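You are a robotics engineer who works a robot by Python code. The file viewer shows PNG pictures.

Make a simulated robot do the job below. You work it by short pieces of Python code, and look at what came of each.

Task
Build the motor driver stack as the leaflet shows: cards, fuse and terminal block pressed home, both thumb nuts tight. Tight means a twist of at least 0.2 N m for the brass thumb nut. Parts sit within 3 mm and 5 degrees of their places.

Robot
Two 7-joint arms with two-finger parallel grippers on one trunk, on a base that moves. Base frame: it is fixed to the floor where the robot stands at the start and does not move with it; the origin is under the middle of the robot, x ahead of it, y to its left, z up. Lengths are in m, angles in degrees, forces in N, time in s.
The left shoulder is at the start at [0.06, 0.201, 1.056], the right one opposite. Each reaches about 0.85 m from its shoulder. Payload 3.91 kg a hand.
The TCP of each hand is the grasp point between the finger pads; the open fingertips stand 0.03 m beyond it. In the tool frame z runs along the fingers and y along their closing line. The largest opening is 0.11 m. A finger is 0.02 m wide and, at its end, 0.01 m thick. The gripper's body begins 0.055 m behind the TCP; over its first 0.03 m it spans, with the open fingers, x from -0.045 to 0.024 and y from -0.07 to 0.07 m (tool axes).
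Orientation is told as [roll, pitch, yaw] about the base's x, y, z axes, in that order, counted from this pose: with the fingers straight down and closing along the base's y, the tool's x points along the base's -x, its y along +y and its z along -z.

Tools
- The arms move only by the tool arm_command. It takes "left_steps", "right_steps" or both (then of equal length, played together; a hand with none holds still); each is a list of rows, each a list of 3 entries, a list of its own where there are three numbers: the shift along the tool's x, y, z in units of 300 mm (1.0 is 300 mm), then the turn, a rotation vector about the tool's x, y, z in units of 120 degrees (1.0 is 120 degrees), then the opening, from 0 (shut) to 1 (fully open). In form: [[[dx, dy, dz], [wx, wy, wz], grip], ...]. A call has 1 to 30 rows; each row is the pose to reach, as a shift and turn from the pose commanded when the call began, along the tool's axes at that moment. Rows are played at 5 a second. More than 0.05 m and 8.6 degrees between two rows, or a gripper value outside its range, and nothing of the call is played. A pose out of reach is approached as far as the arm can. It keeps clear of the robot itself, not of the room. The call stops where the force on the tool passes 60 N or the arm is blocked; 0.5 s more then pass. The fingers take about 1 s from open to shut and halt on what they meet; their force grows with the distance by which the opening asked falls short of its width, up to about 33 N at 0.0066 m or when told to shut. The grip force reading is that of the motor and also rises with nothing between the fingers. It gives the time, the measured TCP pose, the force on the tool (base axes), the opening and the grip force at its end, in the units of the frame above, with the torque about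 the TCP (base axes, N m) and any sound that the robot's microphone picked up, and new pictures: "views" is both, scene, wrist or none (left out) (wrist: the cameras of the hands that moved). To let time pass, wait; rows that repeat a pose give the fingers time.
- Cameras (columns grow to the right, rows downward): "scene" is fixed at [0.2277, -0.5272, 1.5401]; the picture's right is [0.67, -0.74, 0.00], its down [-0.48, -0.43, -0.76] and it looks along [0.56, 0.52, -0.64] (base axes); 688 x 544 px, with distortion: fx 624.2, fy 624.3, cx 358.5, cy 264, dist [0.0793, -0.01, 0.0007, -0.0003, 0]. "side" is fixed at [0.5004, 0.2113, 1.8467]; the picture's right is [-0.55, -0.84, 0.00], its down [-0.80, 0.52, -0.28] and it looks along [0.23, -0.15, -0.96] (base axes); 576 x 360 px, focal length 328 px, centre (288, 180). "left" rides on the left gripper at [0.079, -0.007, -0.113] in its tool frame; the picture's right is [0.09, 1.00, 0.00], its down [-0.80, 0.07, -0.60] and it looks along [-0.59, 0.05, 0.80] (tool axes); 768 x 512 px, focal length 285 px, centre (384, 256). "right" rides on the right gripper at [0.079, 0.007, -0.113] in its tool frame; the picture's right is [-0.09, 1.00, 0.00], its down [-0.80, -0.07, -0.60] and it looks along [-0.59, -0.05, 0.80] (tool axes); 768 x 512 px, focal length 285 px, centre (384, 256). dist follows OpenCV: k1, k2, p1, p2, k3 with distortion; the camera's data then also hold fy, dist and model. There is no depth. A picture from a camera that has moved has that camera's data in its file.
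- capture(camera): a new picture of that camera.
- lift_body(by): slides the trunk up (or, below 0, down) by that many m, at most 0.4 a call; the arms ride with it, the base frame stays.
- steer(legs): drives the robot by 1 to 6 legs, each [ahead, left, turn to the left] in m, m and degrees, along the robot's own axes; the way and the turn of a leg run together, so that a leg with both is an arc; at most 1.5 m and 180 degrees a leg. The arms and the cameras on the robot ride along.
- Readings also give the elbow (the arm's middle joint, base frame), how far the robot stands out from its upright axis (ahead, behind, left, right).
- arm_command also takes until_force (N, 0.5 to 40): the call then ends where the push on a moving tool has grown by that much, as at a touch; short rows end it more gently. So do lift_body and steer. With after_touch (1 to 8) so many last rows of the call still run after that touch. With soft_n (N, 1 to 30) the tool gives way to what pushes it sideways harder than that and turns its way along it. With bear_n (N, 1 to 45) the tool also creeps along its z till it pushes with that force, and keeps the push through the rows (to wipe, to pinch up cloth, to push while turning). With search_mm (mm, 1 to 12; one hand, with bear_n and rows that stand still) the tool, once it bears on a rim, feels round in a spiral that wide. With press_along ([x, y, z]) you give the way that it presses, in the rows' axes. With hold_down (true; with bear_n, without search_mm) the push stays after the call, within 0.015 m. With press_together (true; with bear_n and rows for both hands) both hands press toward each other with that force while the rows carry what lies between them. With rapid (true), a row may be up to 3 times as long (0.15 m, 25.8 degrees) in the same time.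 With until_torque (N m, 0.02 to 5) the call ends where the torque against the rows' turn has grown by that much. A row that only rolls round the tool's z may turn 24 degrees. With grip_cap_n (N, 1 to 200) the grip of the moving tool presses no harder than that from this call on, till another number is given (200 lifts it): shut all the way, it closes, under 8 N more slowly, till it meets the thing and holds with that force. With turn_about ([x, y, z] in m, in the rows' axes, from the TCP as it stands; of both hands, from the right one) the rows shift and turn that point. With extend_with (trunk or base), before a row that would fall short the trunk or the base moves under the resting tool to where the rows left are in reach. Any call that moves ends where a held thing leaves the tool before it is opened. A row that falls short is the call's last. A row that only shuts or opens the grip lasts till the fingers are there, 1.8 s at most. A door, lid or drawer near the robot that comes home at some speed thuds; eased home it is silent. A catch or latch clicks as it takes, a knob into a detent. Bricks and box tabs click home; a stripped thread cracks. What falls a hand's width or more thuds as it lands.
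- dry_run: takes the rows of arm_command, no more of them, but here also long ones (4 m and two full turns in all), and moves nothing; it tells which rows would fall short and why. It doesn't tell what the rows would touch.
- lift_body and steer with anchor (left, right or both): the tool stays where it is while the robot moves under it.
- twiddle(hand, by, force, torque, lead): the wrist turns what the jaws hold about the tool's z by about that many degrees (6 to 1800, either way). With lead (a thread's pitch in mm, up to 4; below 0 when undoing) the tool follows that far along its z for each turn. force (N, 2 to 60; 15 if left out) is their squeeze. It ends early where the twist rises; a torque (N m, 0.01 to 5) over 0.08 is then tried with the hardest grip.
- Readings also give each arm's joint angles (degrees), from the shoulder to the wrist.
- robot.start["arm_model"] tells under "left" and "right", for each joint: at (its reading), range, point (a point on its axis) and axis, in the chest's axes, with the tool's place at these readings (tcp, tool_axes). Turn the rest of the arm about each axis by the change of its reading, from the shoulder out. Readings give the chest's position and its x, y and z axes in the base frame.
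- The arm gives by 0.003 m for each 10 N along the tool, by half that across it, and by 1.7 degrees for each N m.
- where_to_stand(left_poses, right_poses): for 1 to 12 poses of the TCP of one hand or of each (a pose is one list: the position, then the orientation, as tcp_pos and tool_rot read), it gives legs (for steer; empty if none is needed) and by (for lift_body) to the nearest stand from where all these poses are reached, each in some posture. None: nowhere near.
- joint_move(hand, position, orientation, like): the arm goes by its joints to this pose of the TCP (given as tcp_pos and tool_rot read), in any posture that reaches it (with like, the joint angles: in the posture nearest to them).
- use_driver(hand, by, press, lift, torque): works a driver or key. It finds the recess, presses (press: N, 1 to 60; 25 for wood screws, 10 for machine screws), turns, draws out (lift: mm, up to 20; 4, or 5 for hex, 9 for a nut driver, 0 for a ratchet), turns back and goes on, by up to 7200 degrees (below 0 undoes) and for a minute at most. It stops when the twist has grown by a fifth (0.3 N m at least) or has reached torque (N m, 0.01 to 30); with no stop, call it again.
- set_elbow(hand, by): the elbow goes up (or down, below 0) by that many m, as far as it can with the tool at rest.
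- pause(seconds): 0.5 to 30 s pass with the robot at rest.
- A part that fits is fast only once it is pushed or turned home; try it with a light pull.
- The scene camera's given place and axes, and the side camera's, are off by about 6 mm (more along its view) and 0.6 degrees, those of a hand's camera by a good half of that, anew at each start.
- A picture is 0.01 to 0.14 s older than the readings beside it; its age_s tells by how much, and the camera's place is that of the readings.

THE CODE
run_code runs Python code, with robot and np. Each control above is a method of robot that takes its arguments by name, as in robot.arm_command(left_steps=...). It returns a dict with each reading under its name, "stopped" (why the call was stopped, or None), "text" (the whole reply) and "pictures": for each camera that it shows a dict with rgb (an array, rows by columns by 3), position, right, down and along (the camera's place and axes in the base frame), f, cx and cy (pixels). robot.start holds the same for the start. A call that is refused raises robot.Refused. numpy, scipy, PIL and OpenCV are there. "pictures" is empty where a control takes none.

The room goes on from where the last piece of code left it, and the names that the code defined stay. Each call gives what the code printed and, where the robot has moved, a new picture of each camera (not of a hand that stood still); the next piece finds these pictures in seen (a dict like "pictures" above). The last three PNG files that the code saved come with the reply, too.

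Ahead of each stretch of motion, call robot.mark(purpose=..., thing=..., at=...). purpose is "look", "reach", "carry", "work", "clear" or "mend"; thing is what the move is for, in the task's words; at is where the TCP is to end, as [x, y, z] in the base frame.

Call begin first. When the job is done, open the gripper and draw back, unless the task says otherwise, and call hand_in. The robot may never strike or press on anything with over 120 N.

Request:
begin()

```text
The code runs in /workdir/runs/start0.
t: 0.0
left_tcp_pos: [0.5053, 0.2702, 1.0795]
left_tool_rot: [0.0, 0.0, 0.0]
left_contact_force: [-0.5, 0.2, 0.3]
left_wrist_torque: [0.01, 0.0, -0.01]
left_opening: 0.1099
left_finger_force: 0.0
left_joint angles: [-1.8, 24.2, 0.1, 78.4, -20.5, 78.8, 6.2]
left_elbow: [0.1999, 0.3026, 1.3472]
right_tcp_pos: [0.3676, -0.086, 1.1031]
right_tool_rot: [0.0, 0.1, 0.0]
right_contact_force: [0.2, -0.2, 0.1]
right_wrist_torque: [-0.02, 0.02, -0.02]
right_opening: 0.1101
right_finger_force: 0.1
right_joint angles: [-28.6, 13.5, 4.6, 101.3, -18.2, 77.2, 39.2]
right_elbow: [0.1292, -0.2799, 1.3783]
trunk travel left (down, up): [-0.5, 0.09]
robot x, y, heading: [0.0009, 0.0034, 0.2]
stands out: [0.55, 0.287, 0.367, 0.35]
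chest position: [0.0017, 0.0001, 1.0556]
chest axes: [[1.0, 0.0, -0.0017], [0.0, 1.0, -0.0003], [0.0017, 0.0003, 1.0]]
at 0 s; pictures: scene, right, left, side
```

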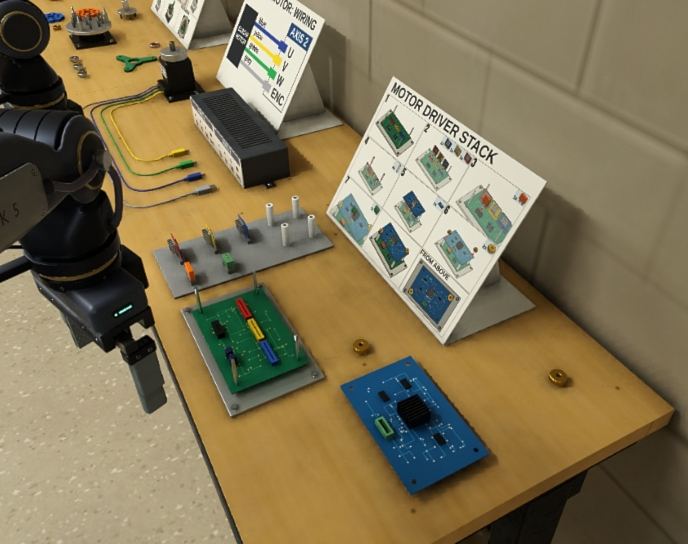

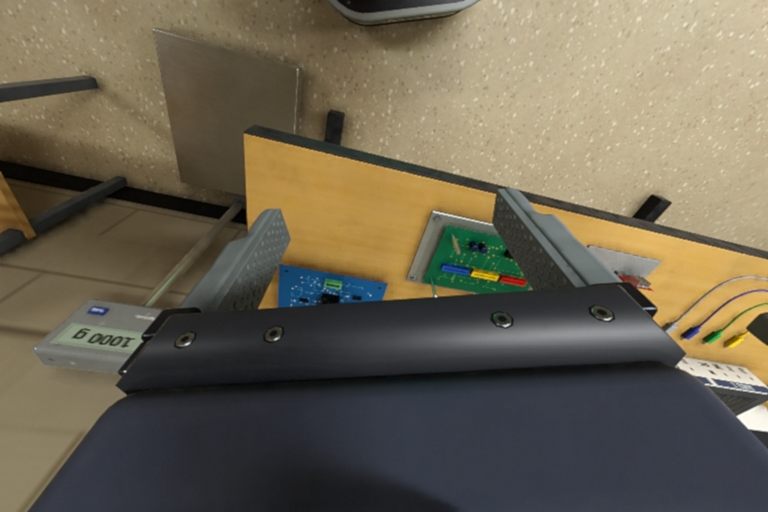

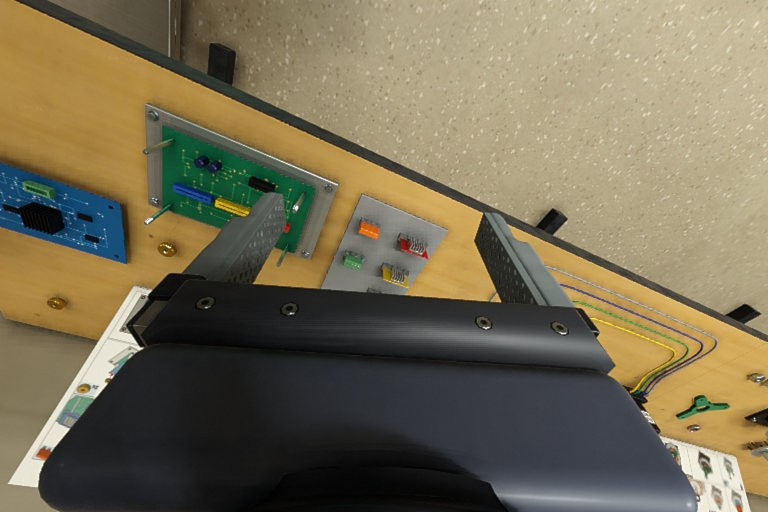

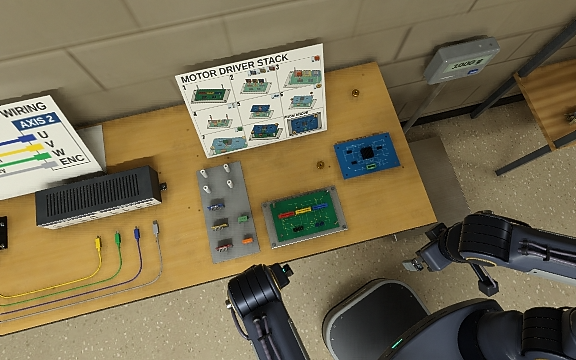

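```python
from PIL import Image
import cv2, os
print(robot.start.keys())
P=robot.start['pictures']
for k,v in P.items():
    print(k,{a:(b if a!='rgb' else b.shape) for a,b in v.items()})
def crop(rgb,box,s,name):
    x0,y0,x1,y1=box
    im=Image.fromarray(rgb[y0:y1,x0:x1]).resize(((x1-x0)*s,(y1-y0)*s),Image.LANCZOS)
    im.save(name)
crop(P['scene']['rgb'],(320,65,560,355),4,'a.png')
crop(P['side']['rgb'],(165,35,340,165),6,'b.png')
crop(P['scene']['rgb'],(140,180,380,430),4,'c.png')
print(robot.start['arm_model'])
```

```text
dict_keys(['stopped', 'text', 't', 'left_tcp_pos', 'left_tool_rot', 'left_contact_force', 'left_wrist_torque', 'left_opening', 'left_finger_force', 'left_joint angles', 'left_elbow', 'right_tcp_pos', 'right_tool_rot', 'right_contact_force', 'right_wrist_torque', 'right_opening', 'right_finger_force', 'right_joint angles', 'right_elbow', 'trunk travel left (down, up)', 'robot x, y, heading', 'stands out', 'chest position', 'chest axes', 'pictures', 'arm_model'])
scene {'position': array([ 0.2277, -0.5272,  1.5401]), 'right': array([ 0.6748, -0.738 ,  0.    ]), 'down': array([-0.4753, -0.4346, -0.7649]), 'along': array([ 0.5645,  0.5162, -0.6441]), 'f': 624.2, 'cx': 358.5, 'cy': 264.0, 'fy': 624.3, 'dist': array([ 0.0793, -0.01  ,  0.0007, -0.0003,  0.    ]), 'model': 'radial', 'age_s': 0.106, 'rgb': (544, 688, 3)}
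right {'position': array([ 0.2898, -0.0795,  1.2156]), 'right': array([ 8.92e-02,  9.96e-01, -2.00e-04]), 'down': array([ 0.8013, -0.0717,  0.5939]), 'along': array([ 0.5914, -0.0531, -0.8046]), 'f': 285.1, 'cx': 384.0, 'cy': 256.0, 'age_s': 0.129, 'rgb': (512, 768, 3)}
left {'position': array([0.4264, 0.263 , 1.1936]), 'right': array([-8.760e-02,  9.961e-01, -6.000e-04]), 'down': array([0.8004, 0.0707, 0.5953]), 'along': array([ 0.593 ,  0.0517, -0.8035]), 'f': 285.1, 'cx': 384.0, 'cy': 256.0, 'age_s': 0.114, 'rgb': (512, 768, 3)}
side {'position': array([0.5004, 0.2113, 1.8467]), 'right': array([-0.5463, -0.8376,  0.    ]), 'down': array([-0.8044,  0.5247, -0.2788]), 'along': array([ 0.2335, -0.1523, -0.9604]), 'f': 328.5, 'cx': 288.0, 'cy': 180.0, 'age_s': 0.129, 'rgb': (360, 576, 3)}
{'left': {'at': [-1.84, 24.22, 0.07, 78.36, -20.48, 78.8, 6.16], 'range': [[-129.0, 129.0], [-84.0, 118.0], [-147.0, 147.0], [2.0, 152.0], [-164.0, 164.0], [-115.0, 115.0], [-172.0, 172.0]], 'point': [[0.0585, 0.1459, -0.1508], [0.0582, 0.201, 0.0004], [0.0996, 0.2315, 0.0878], [0.1963, 0.3025, 0.2917], [0.2938, 0.292, 0.2726], [0.5008, 0.2697, 0.2319], [0.501, 0.2697, 0.1619]], 'axis': [[-0.0016, 0.3426, 0.9395], [0.0326, 0.939, -0.3424], [-0.4087, -0.3001, -0.862], [0.0337, 0.9388, -0.3428], [-0.9758, 0.1051, 0.1919], [0.1072, 0.9942, 0.0006], [-0.0025, -0.0003, 1.0]], 'slides': [False, False, False, False, False, False, False], 'tcp': [0.5013, 0.2697, 0.0269], 'tool_axes': [[-1.0, 0.0, -0.0025], [0.0, 1.0, 0.0003], [0.0025, 0.0003, -1.0]]}, 'right': {'at': [-28.63, 13.54, 4.65, 101.28, -18.24, 77.19, 39.2], 'range': [[-129.0, 129.0], [-84.0, 118.0], [-147.0, 147.0], [2.0, 152.0], [-164.0, 164.0], [-115.0, 115.0], [-172.0, 172.0]], 'point': [[0.0585, -0.1465, -0.1509], [0.0582, -0.2018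, 0.0003], [0.0789, -0.2249, 0.0968], [0.1271, -0.2789, 0.322], [0.2026, -0.2174, 0.3001], [0.3631, -0.0866, 0.2535], [0.3632, -0.0865, 0.1835]], 'axis': [[0.0016, 0.3432, -0.9393], [-0.4797, 0.8244, 0.3004], [0.204, -0.2283, 0.952], [-0.5473, 0.7797, 0.3042], [0.7561, 0.6165, -0.2197], [-0.6321, 0.7749, -0.0012], [0.0024, 0.0004, -1.0]], 'slides': [False, False, False, False, False, False, False], 'tcp': [0.3636, -0.0865, 0.0485], 'tool_axes': [[-1.0, 0.0, -0.0024], [0.0, 1.0, 0.0004], [0.0024, 0.0004, -1.0]]}}
at 0 s; pictures: a.png, b.png, c.png
```

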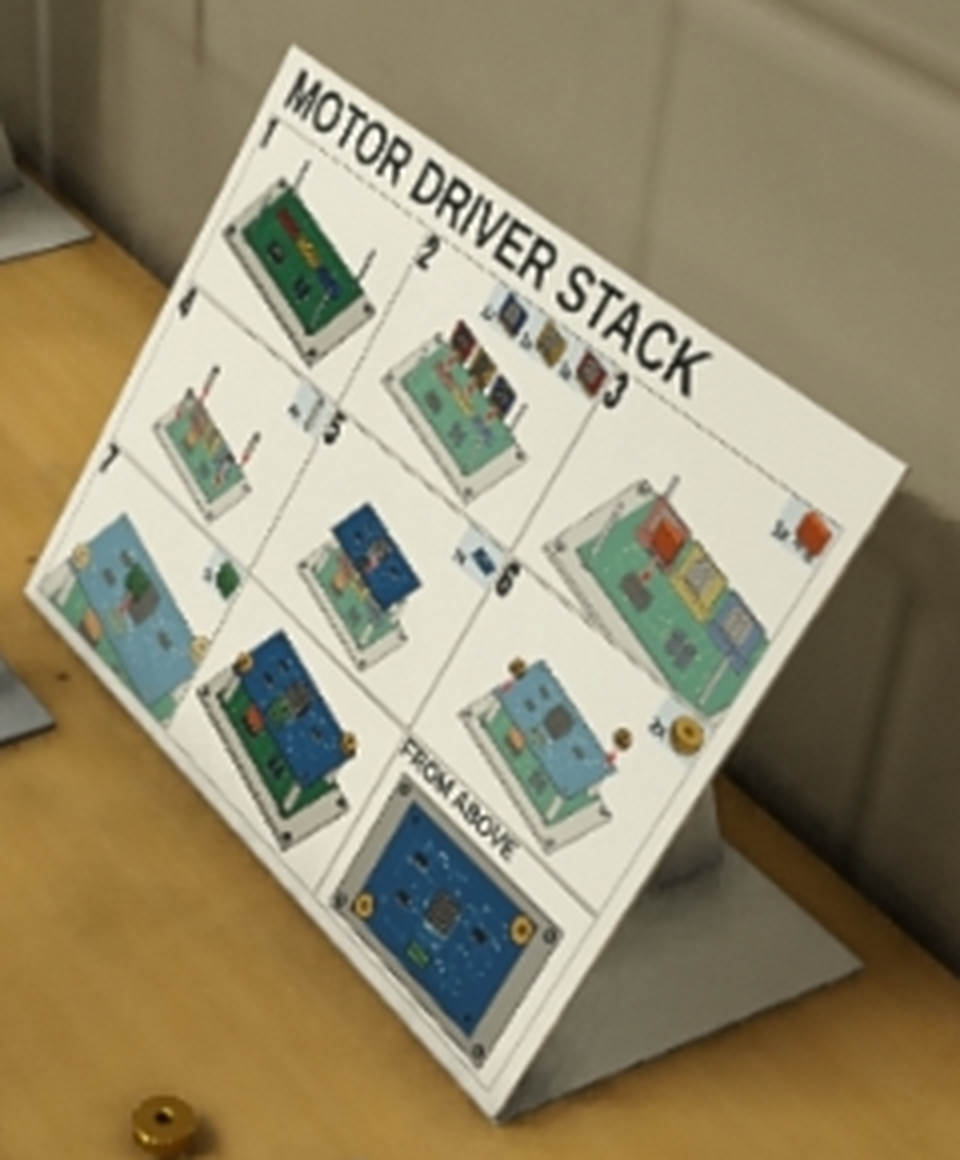

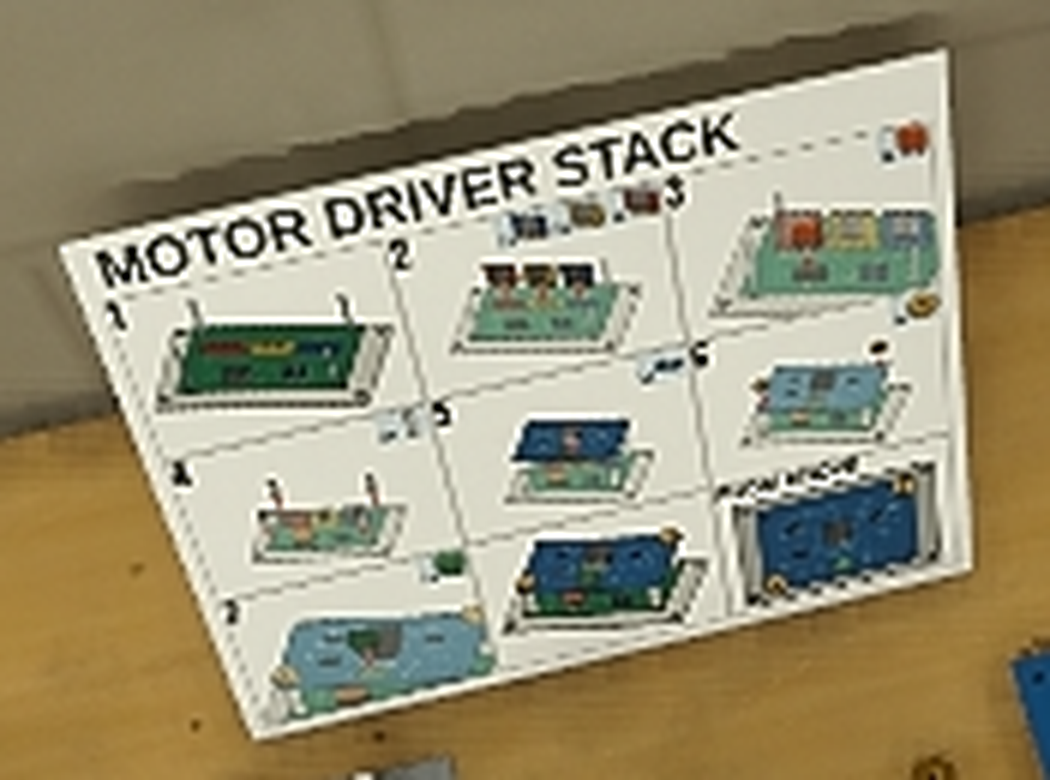

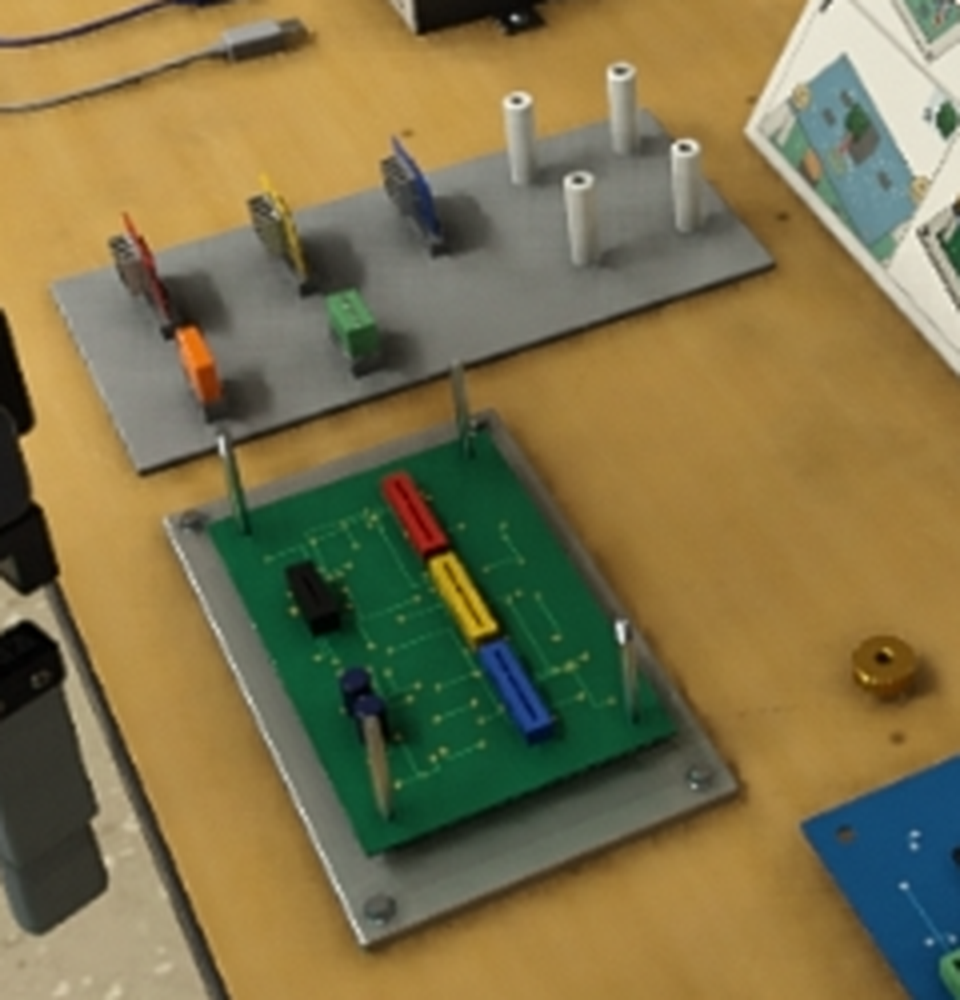

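```python
def ray(c,u,v):
    if 'dist' in c:
        K=np.array([[c['f'],0,c['cx']],[0,c.get('fy',c['f']),c['cy']],[0,0,1]])
        xy=cv2.undistortPoints(np.array([[[u,v]]],float),K,c['dist'])[0,0]
    else:
        xy=np.array([(u-c['cx'])/c['f'],(v-c['cy'])/c['f']])
    d=c['along']+xy[0]*c['right']+xy[1]*c['down']
    return d/np.linalg.norm(d)
def proj(c,p):
    p=np.atleast_2d(p)-c['position']
    x=p@c['right']/(p@c['along']); y=p@c['down']/(p@c['along'])
    if 'dist' in c:
        k1,k2,p1,p2,k3=c['dist']; r2=x*x+y*y
        s=1+k1*r2+k2*r2**2+k3*r2**3
        x,y=x*s+2*p1*x*y+p2*(r2+2*x*x), y*s+p1*(r2+2*y*y)+2*p2*x*y
    return np.stack([c['cx']+c['f']*x,c['cy']+c.get('fy',c['f'])*y],-1)
def onz(c,u,v,z):
    d=ray(c,u,v); return c['position']+d*(z-c['position'][2])/d[2]
def tri(obs):
    A=np.zeros((3,3));b=np.zeros(3)
    for c,u,v in obs:
        d=ray(c,u,v);M=np.eye(3)-np.outer(d,d);A+=M;b+=M@c['position']
    p=np.linalg.solve(A,b)
    return p,[np.round(proj(c,p)[0]-[u,v],1) for c,u,v in obs]
caps={k:[robot.capture(camera=k) for i in range(6)] for k in ['scene','side','left','right']}
print(caps['scene'][0].keys())
AV={k:np.mean([c['pictures'][k]['rgb'].astype(float) for c in caps[k]],0).round().astype(np.uint8) for k in caps}
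src=np.float32([[393,76.5],[546.5,181.5],[444.3,345],[326.3,213]])
H=cv2.getPerspectiveTransform(src,np.float32([[0,0],[1400,0],[1400,1100],[0,1100]]))
Image.fromarray(cv2.warpPerspective(AV['scene'],H,(1400,1100),flags=cv2.INTER_LANCZOS4)).save('a.png')
crop(AV['left'],(130,90,460,300),4,'b.png')
crop(AV['side'],(185,120,410,270),6,'c.png')
```

```text
dict_keys(['stopped', 'text', 'taken', 'pictures'])
at 0 s; pictures: a.png, b.png, c.png
```

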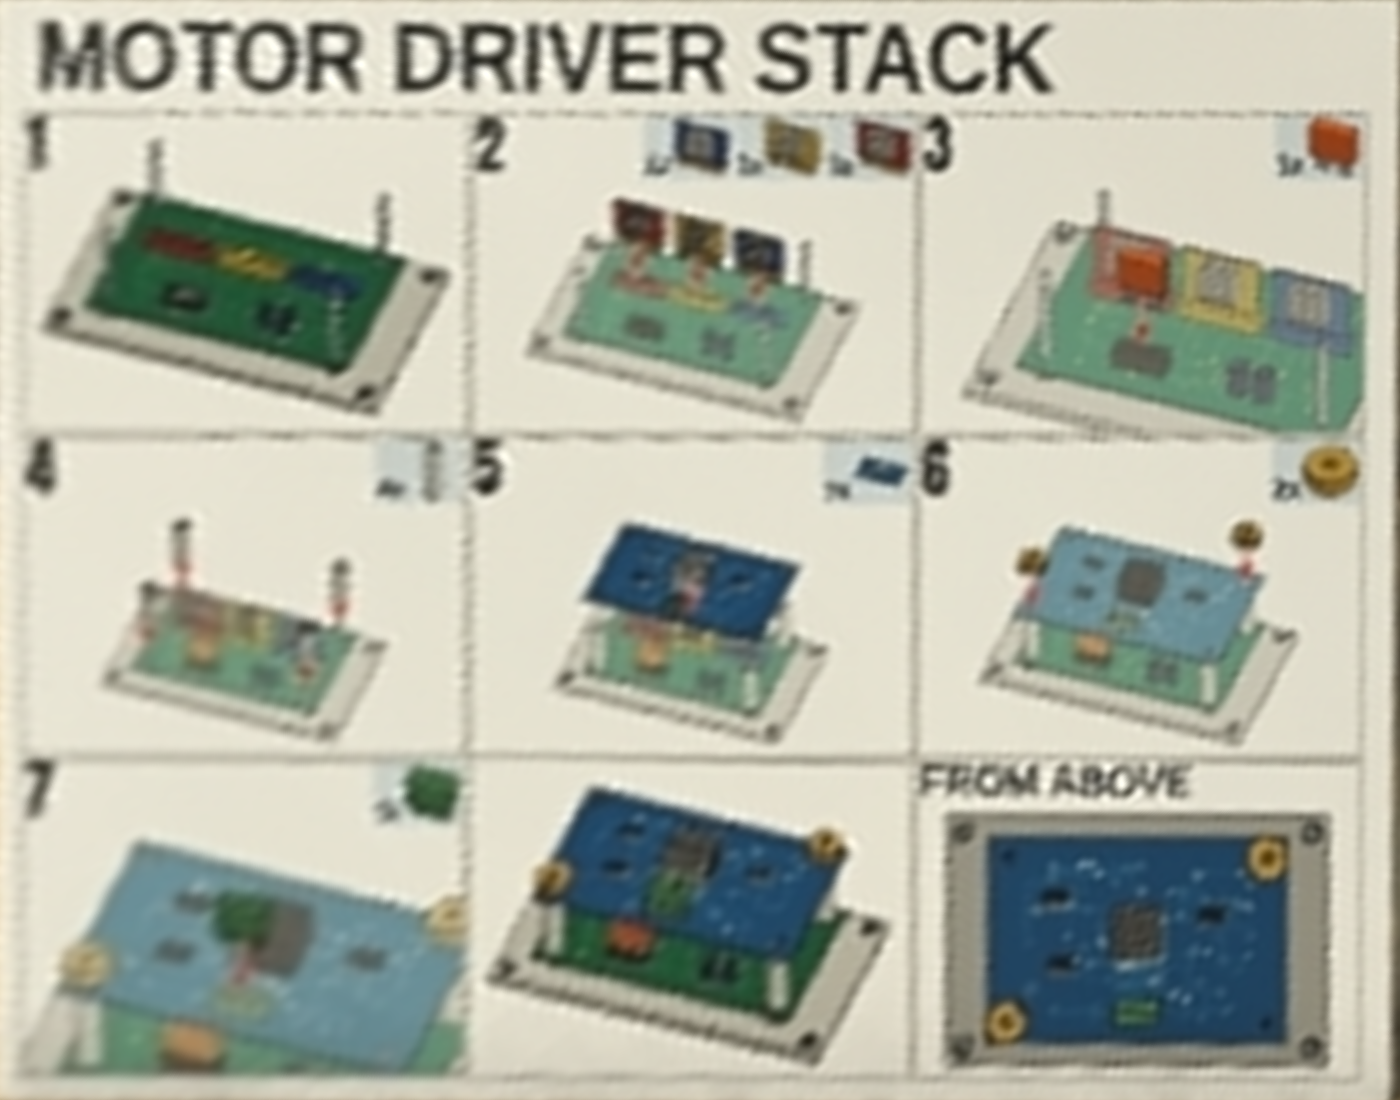

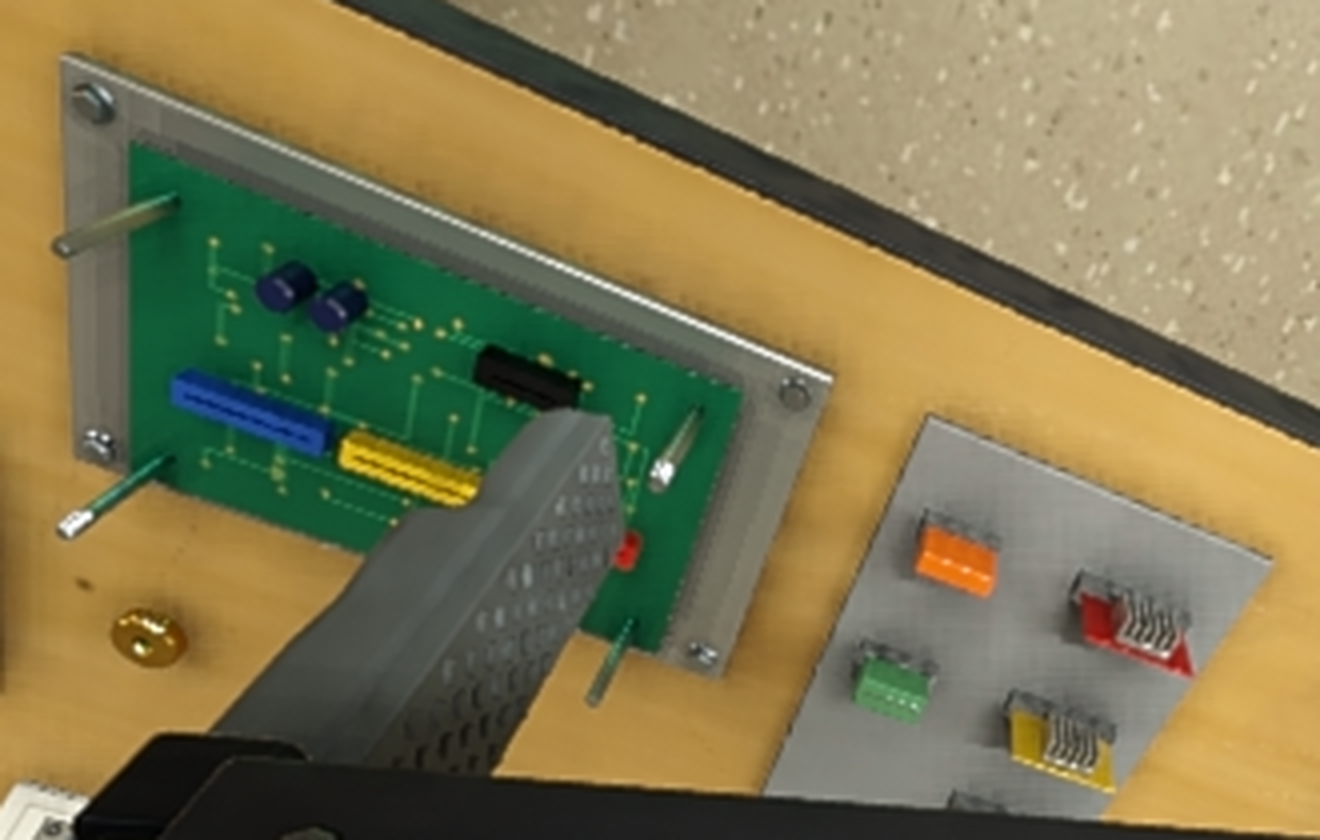

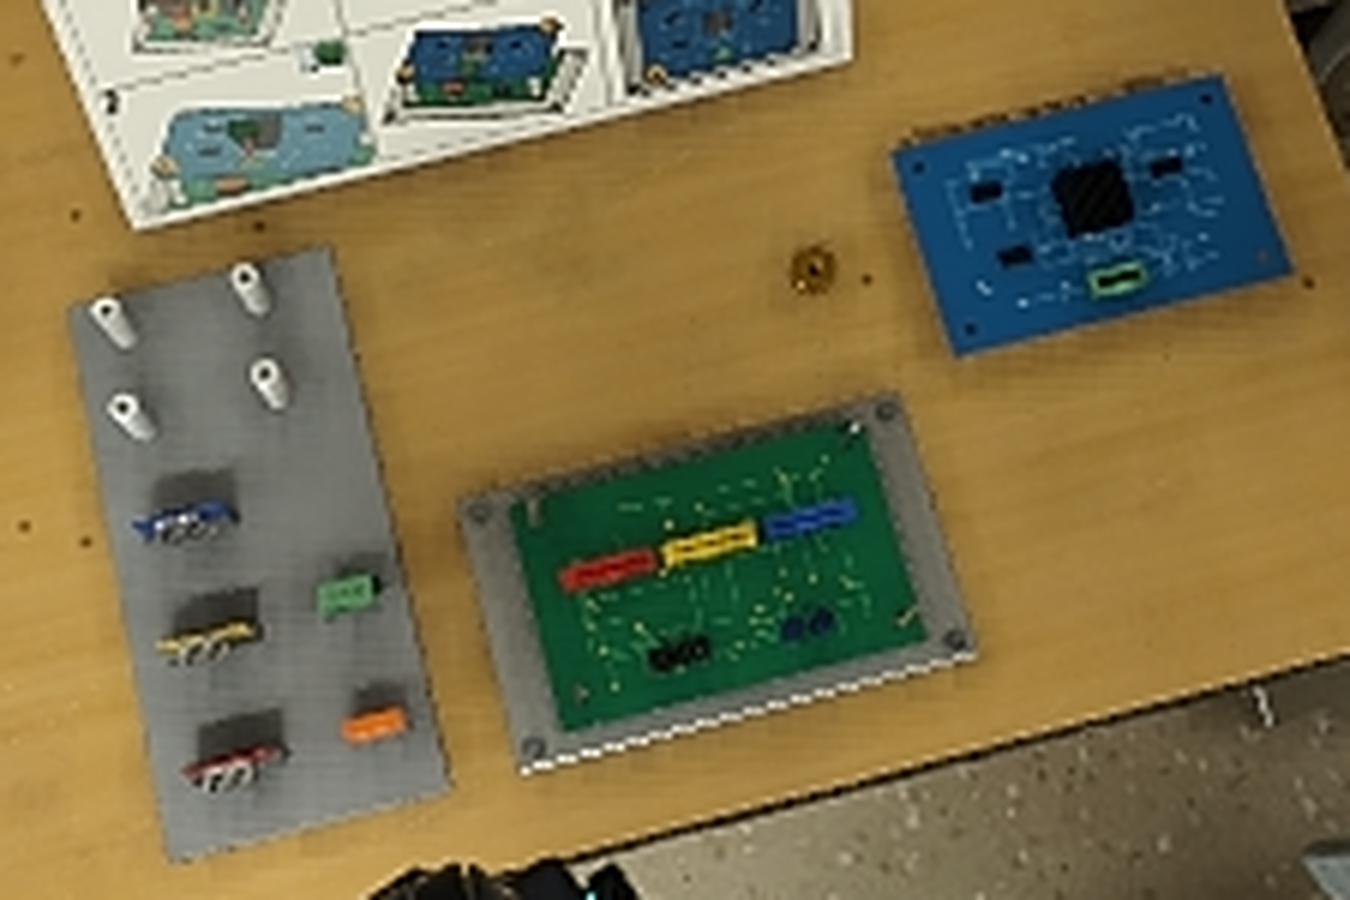

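```python
from PIL import ImageDraw
def zoom(rgb,box,s,name,pts=None,step=10,gain=1.0,lines=None):
    x0,y0,x1,y1=[int(a) for a in box]
    im=Image.fromarray(rgb).crop((x0,y0,x1,y1)).resize(((x1-x0)*s,(y1-y0)*s),Image.BICUBIC)
    if gain!=1: im=Image.fromarray((255*(np.asarray(im)/255.)**(1/gain)).astype(np.uint8))
    d=ImageDraw.Draw(im)
    T=lambda u,v:((u-x0+.5)*s-.5,(v-y0+.5)*s-.5)
    for x in range(-(-x0//step)*step,x1,step):
        X=T(x,0)[0]; d.line([(X,0),(X,8)],fill=(255,0,255)); d.text((X+2,8),str(x),fill=(255,0,255))
    for y in range(-(-y0//step)*step,y1,step):
        Y=T(0,y)[1]; d.line([(0,Y),(8,Y)],fill=(255,0,255)); d.text((10,Y-4),str(y),fill=(255,0,255))
    if pts is not None:
        for u,v in pts:
            X,Y=T(u,v); d.line([(X-5,Y),(X+5,Y)],fill=(255,0,255)); d.line([(X,Y-5),(X,Y+5)],fill=(255,0,255))
    if lines is not None:
        for L in lines:
            d.line([T(*p) for p in L],fill=(0,255,255))
    if name: im.save(name)
    return im
zoom(AV['scene'],(170,260,340,430),7,'a.png')
zoom(AV['scene'],(145,185,345,305),7,'b.png')
zoom(AV['right'],(265,195,545,315),5,'c.png')
```

```text
at 0 s; pictures: a.png, b.png, c.png
```

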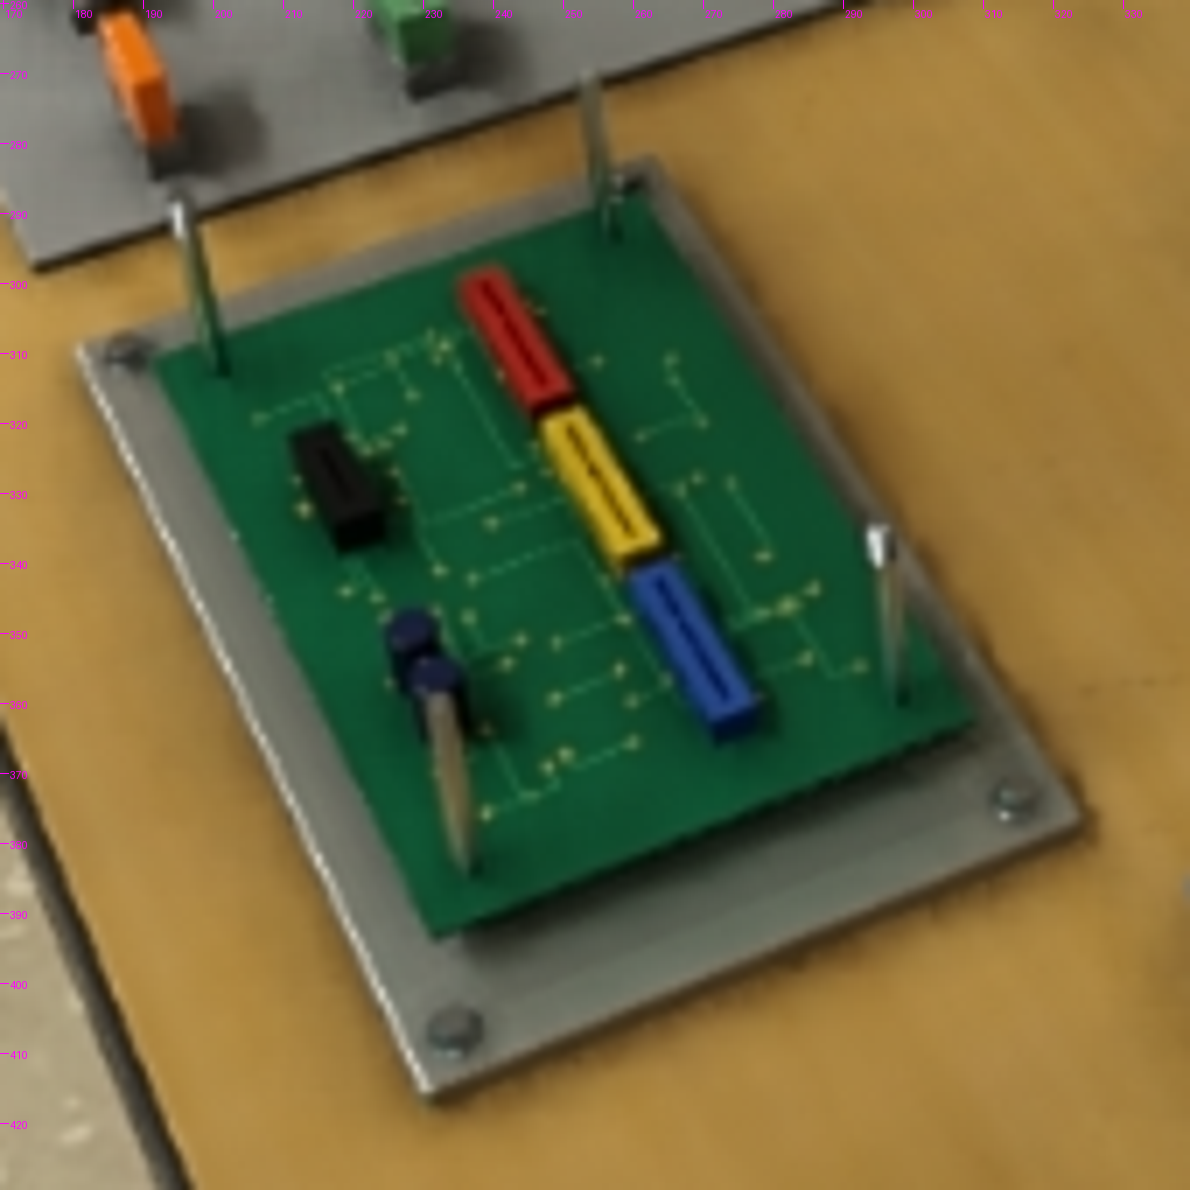

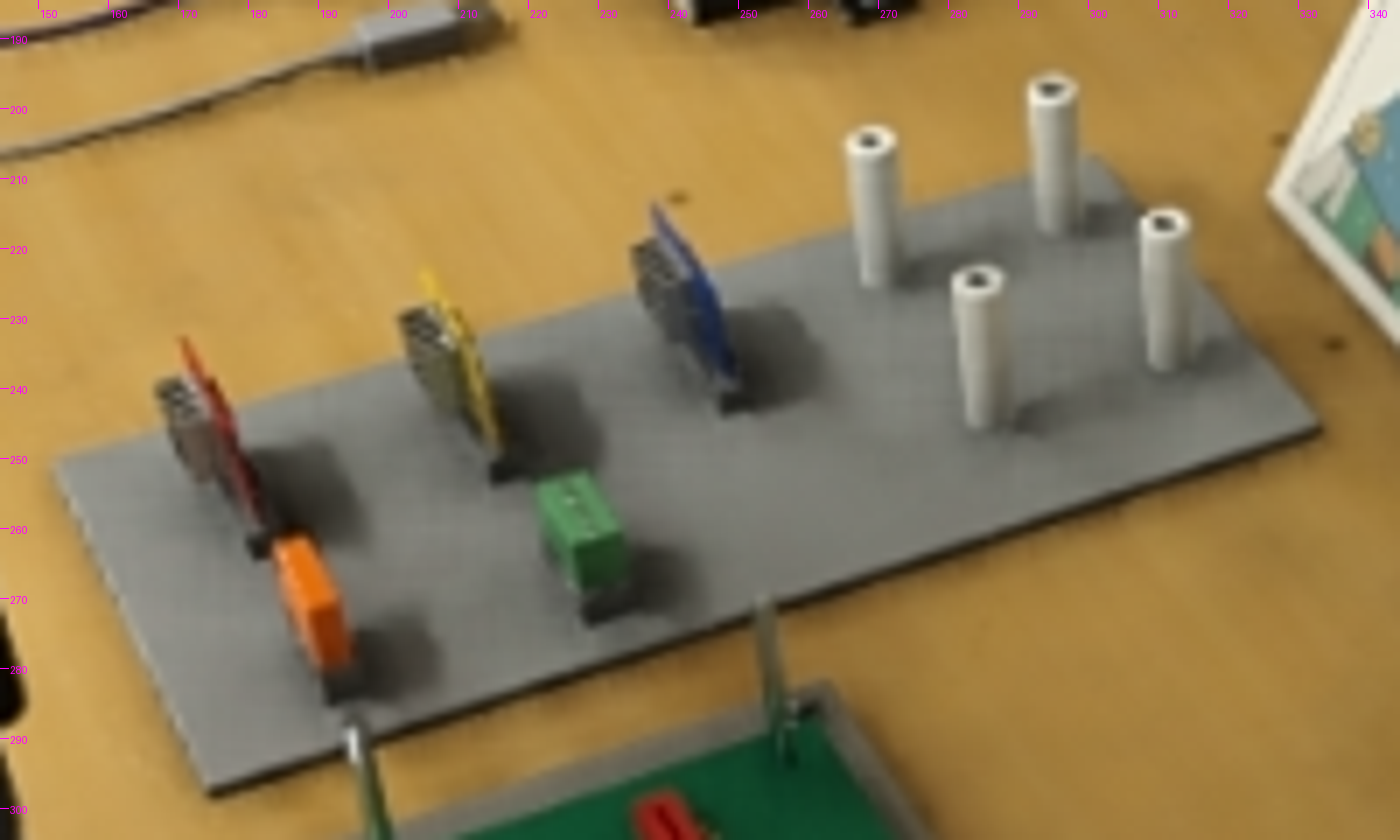

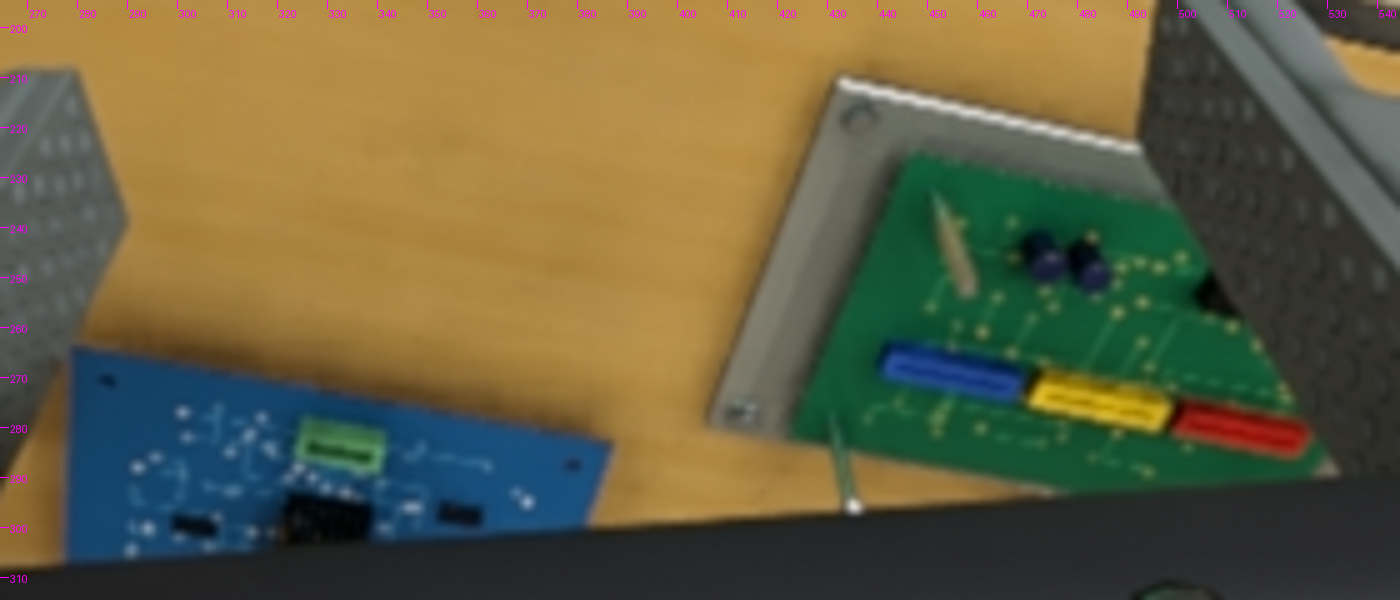

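```python
zoom(AV['left'],(135,95,345,275),6,'a.png')
zoom(AV['scene'],(330,325,580,500),5,'b.png')
zoom(AV['left'],(0,150,190,320),6,'c.png')
```

```text
at 0 s; pictures: a.png, b.png, c.png
```

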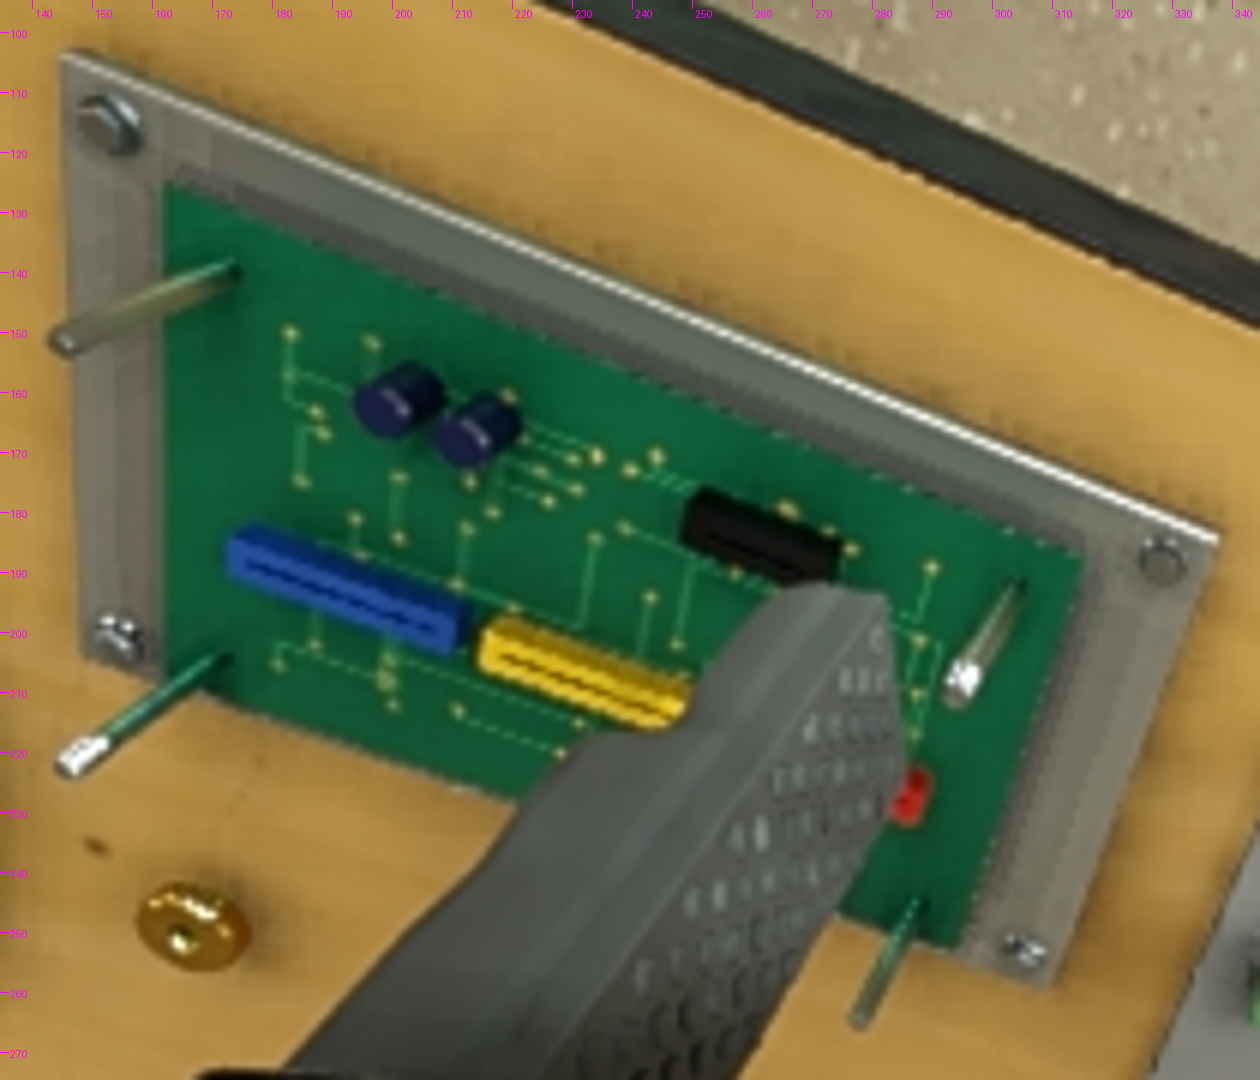

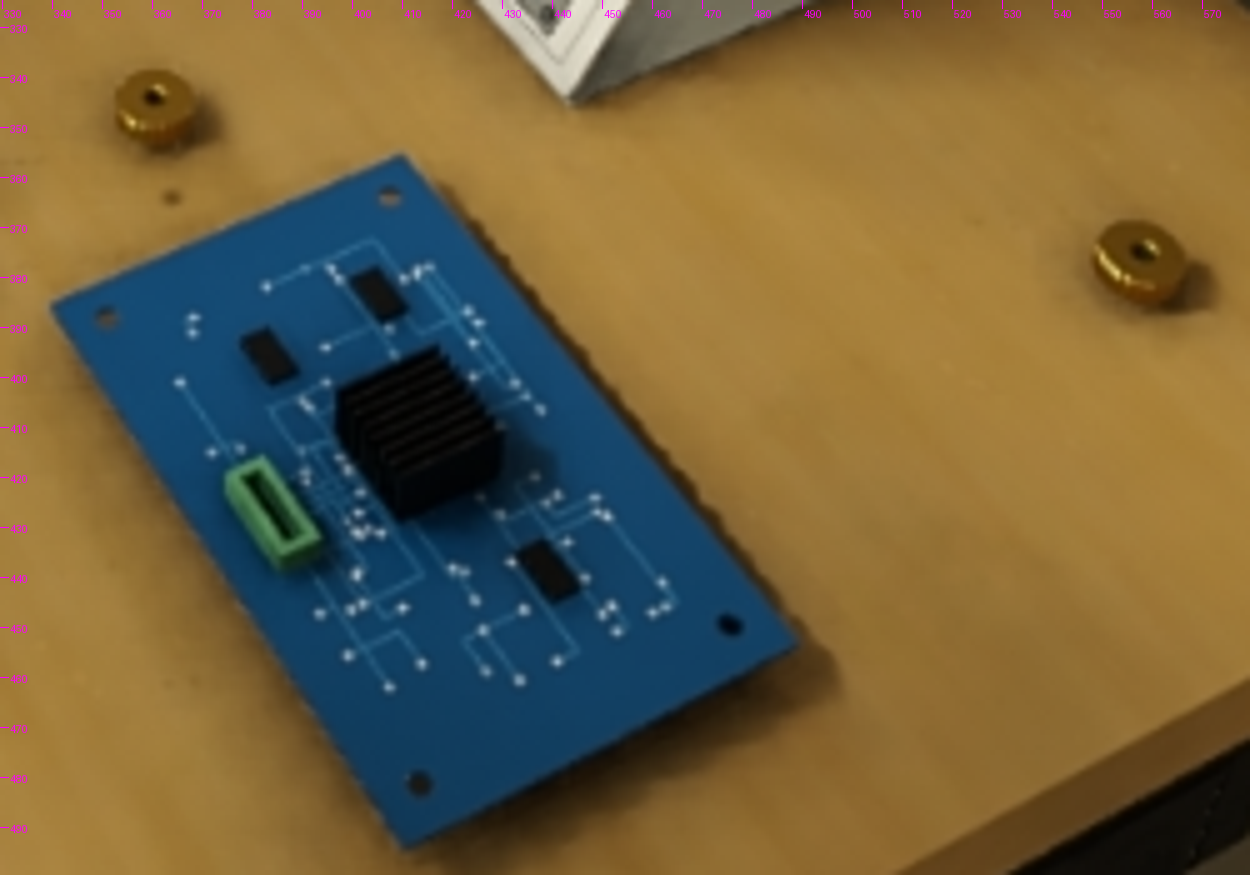

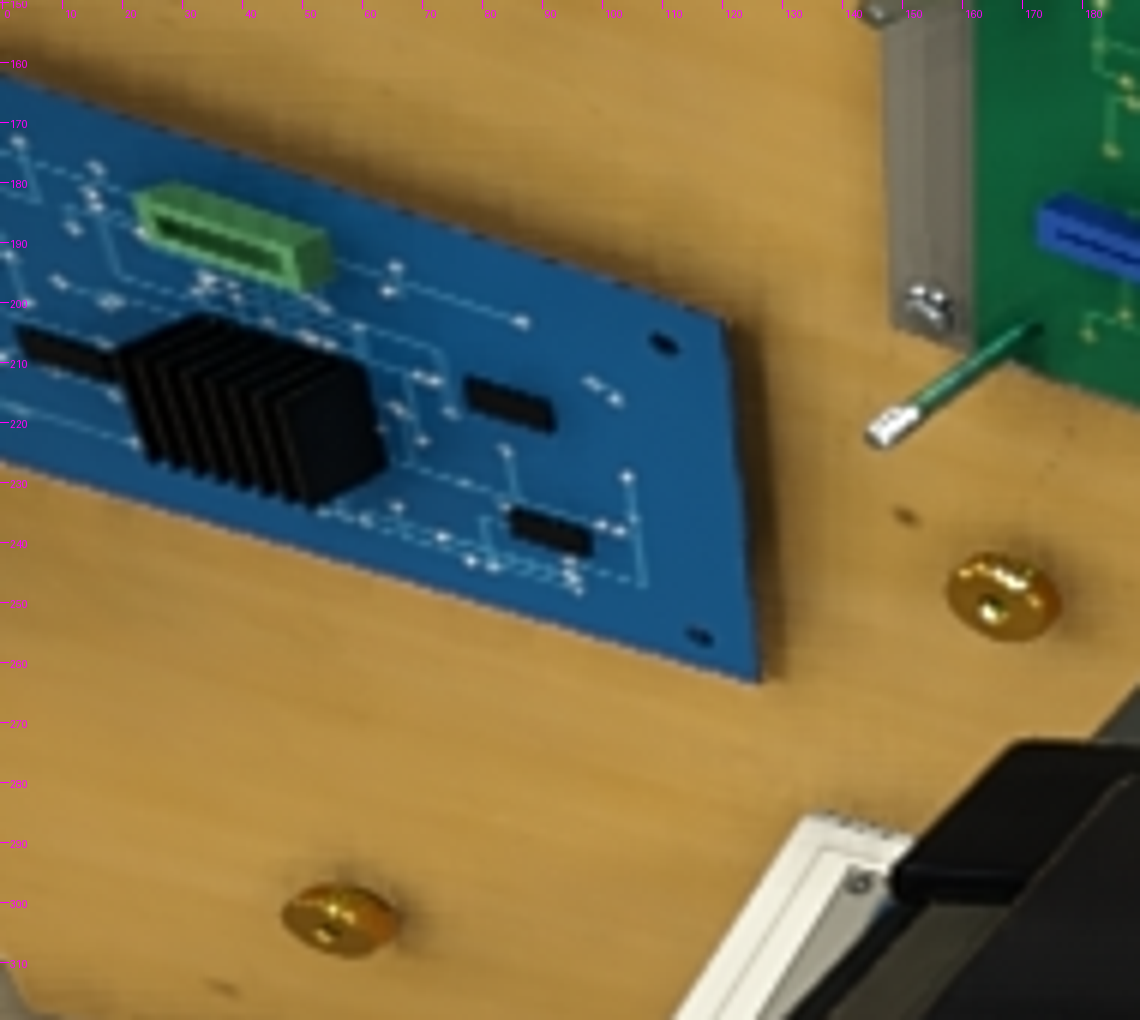

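```python
zoom(AV['left'],(315,185,455,300),8,'a.png')
zoom(AV['side'],(190,150,355,270),8,'b.png')
zoom(AV['side'],(305,80,410,190),9,'c.png')
```

```text
at 0 s; pictures: a.png, b.png, c.png
```

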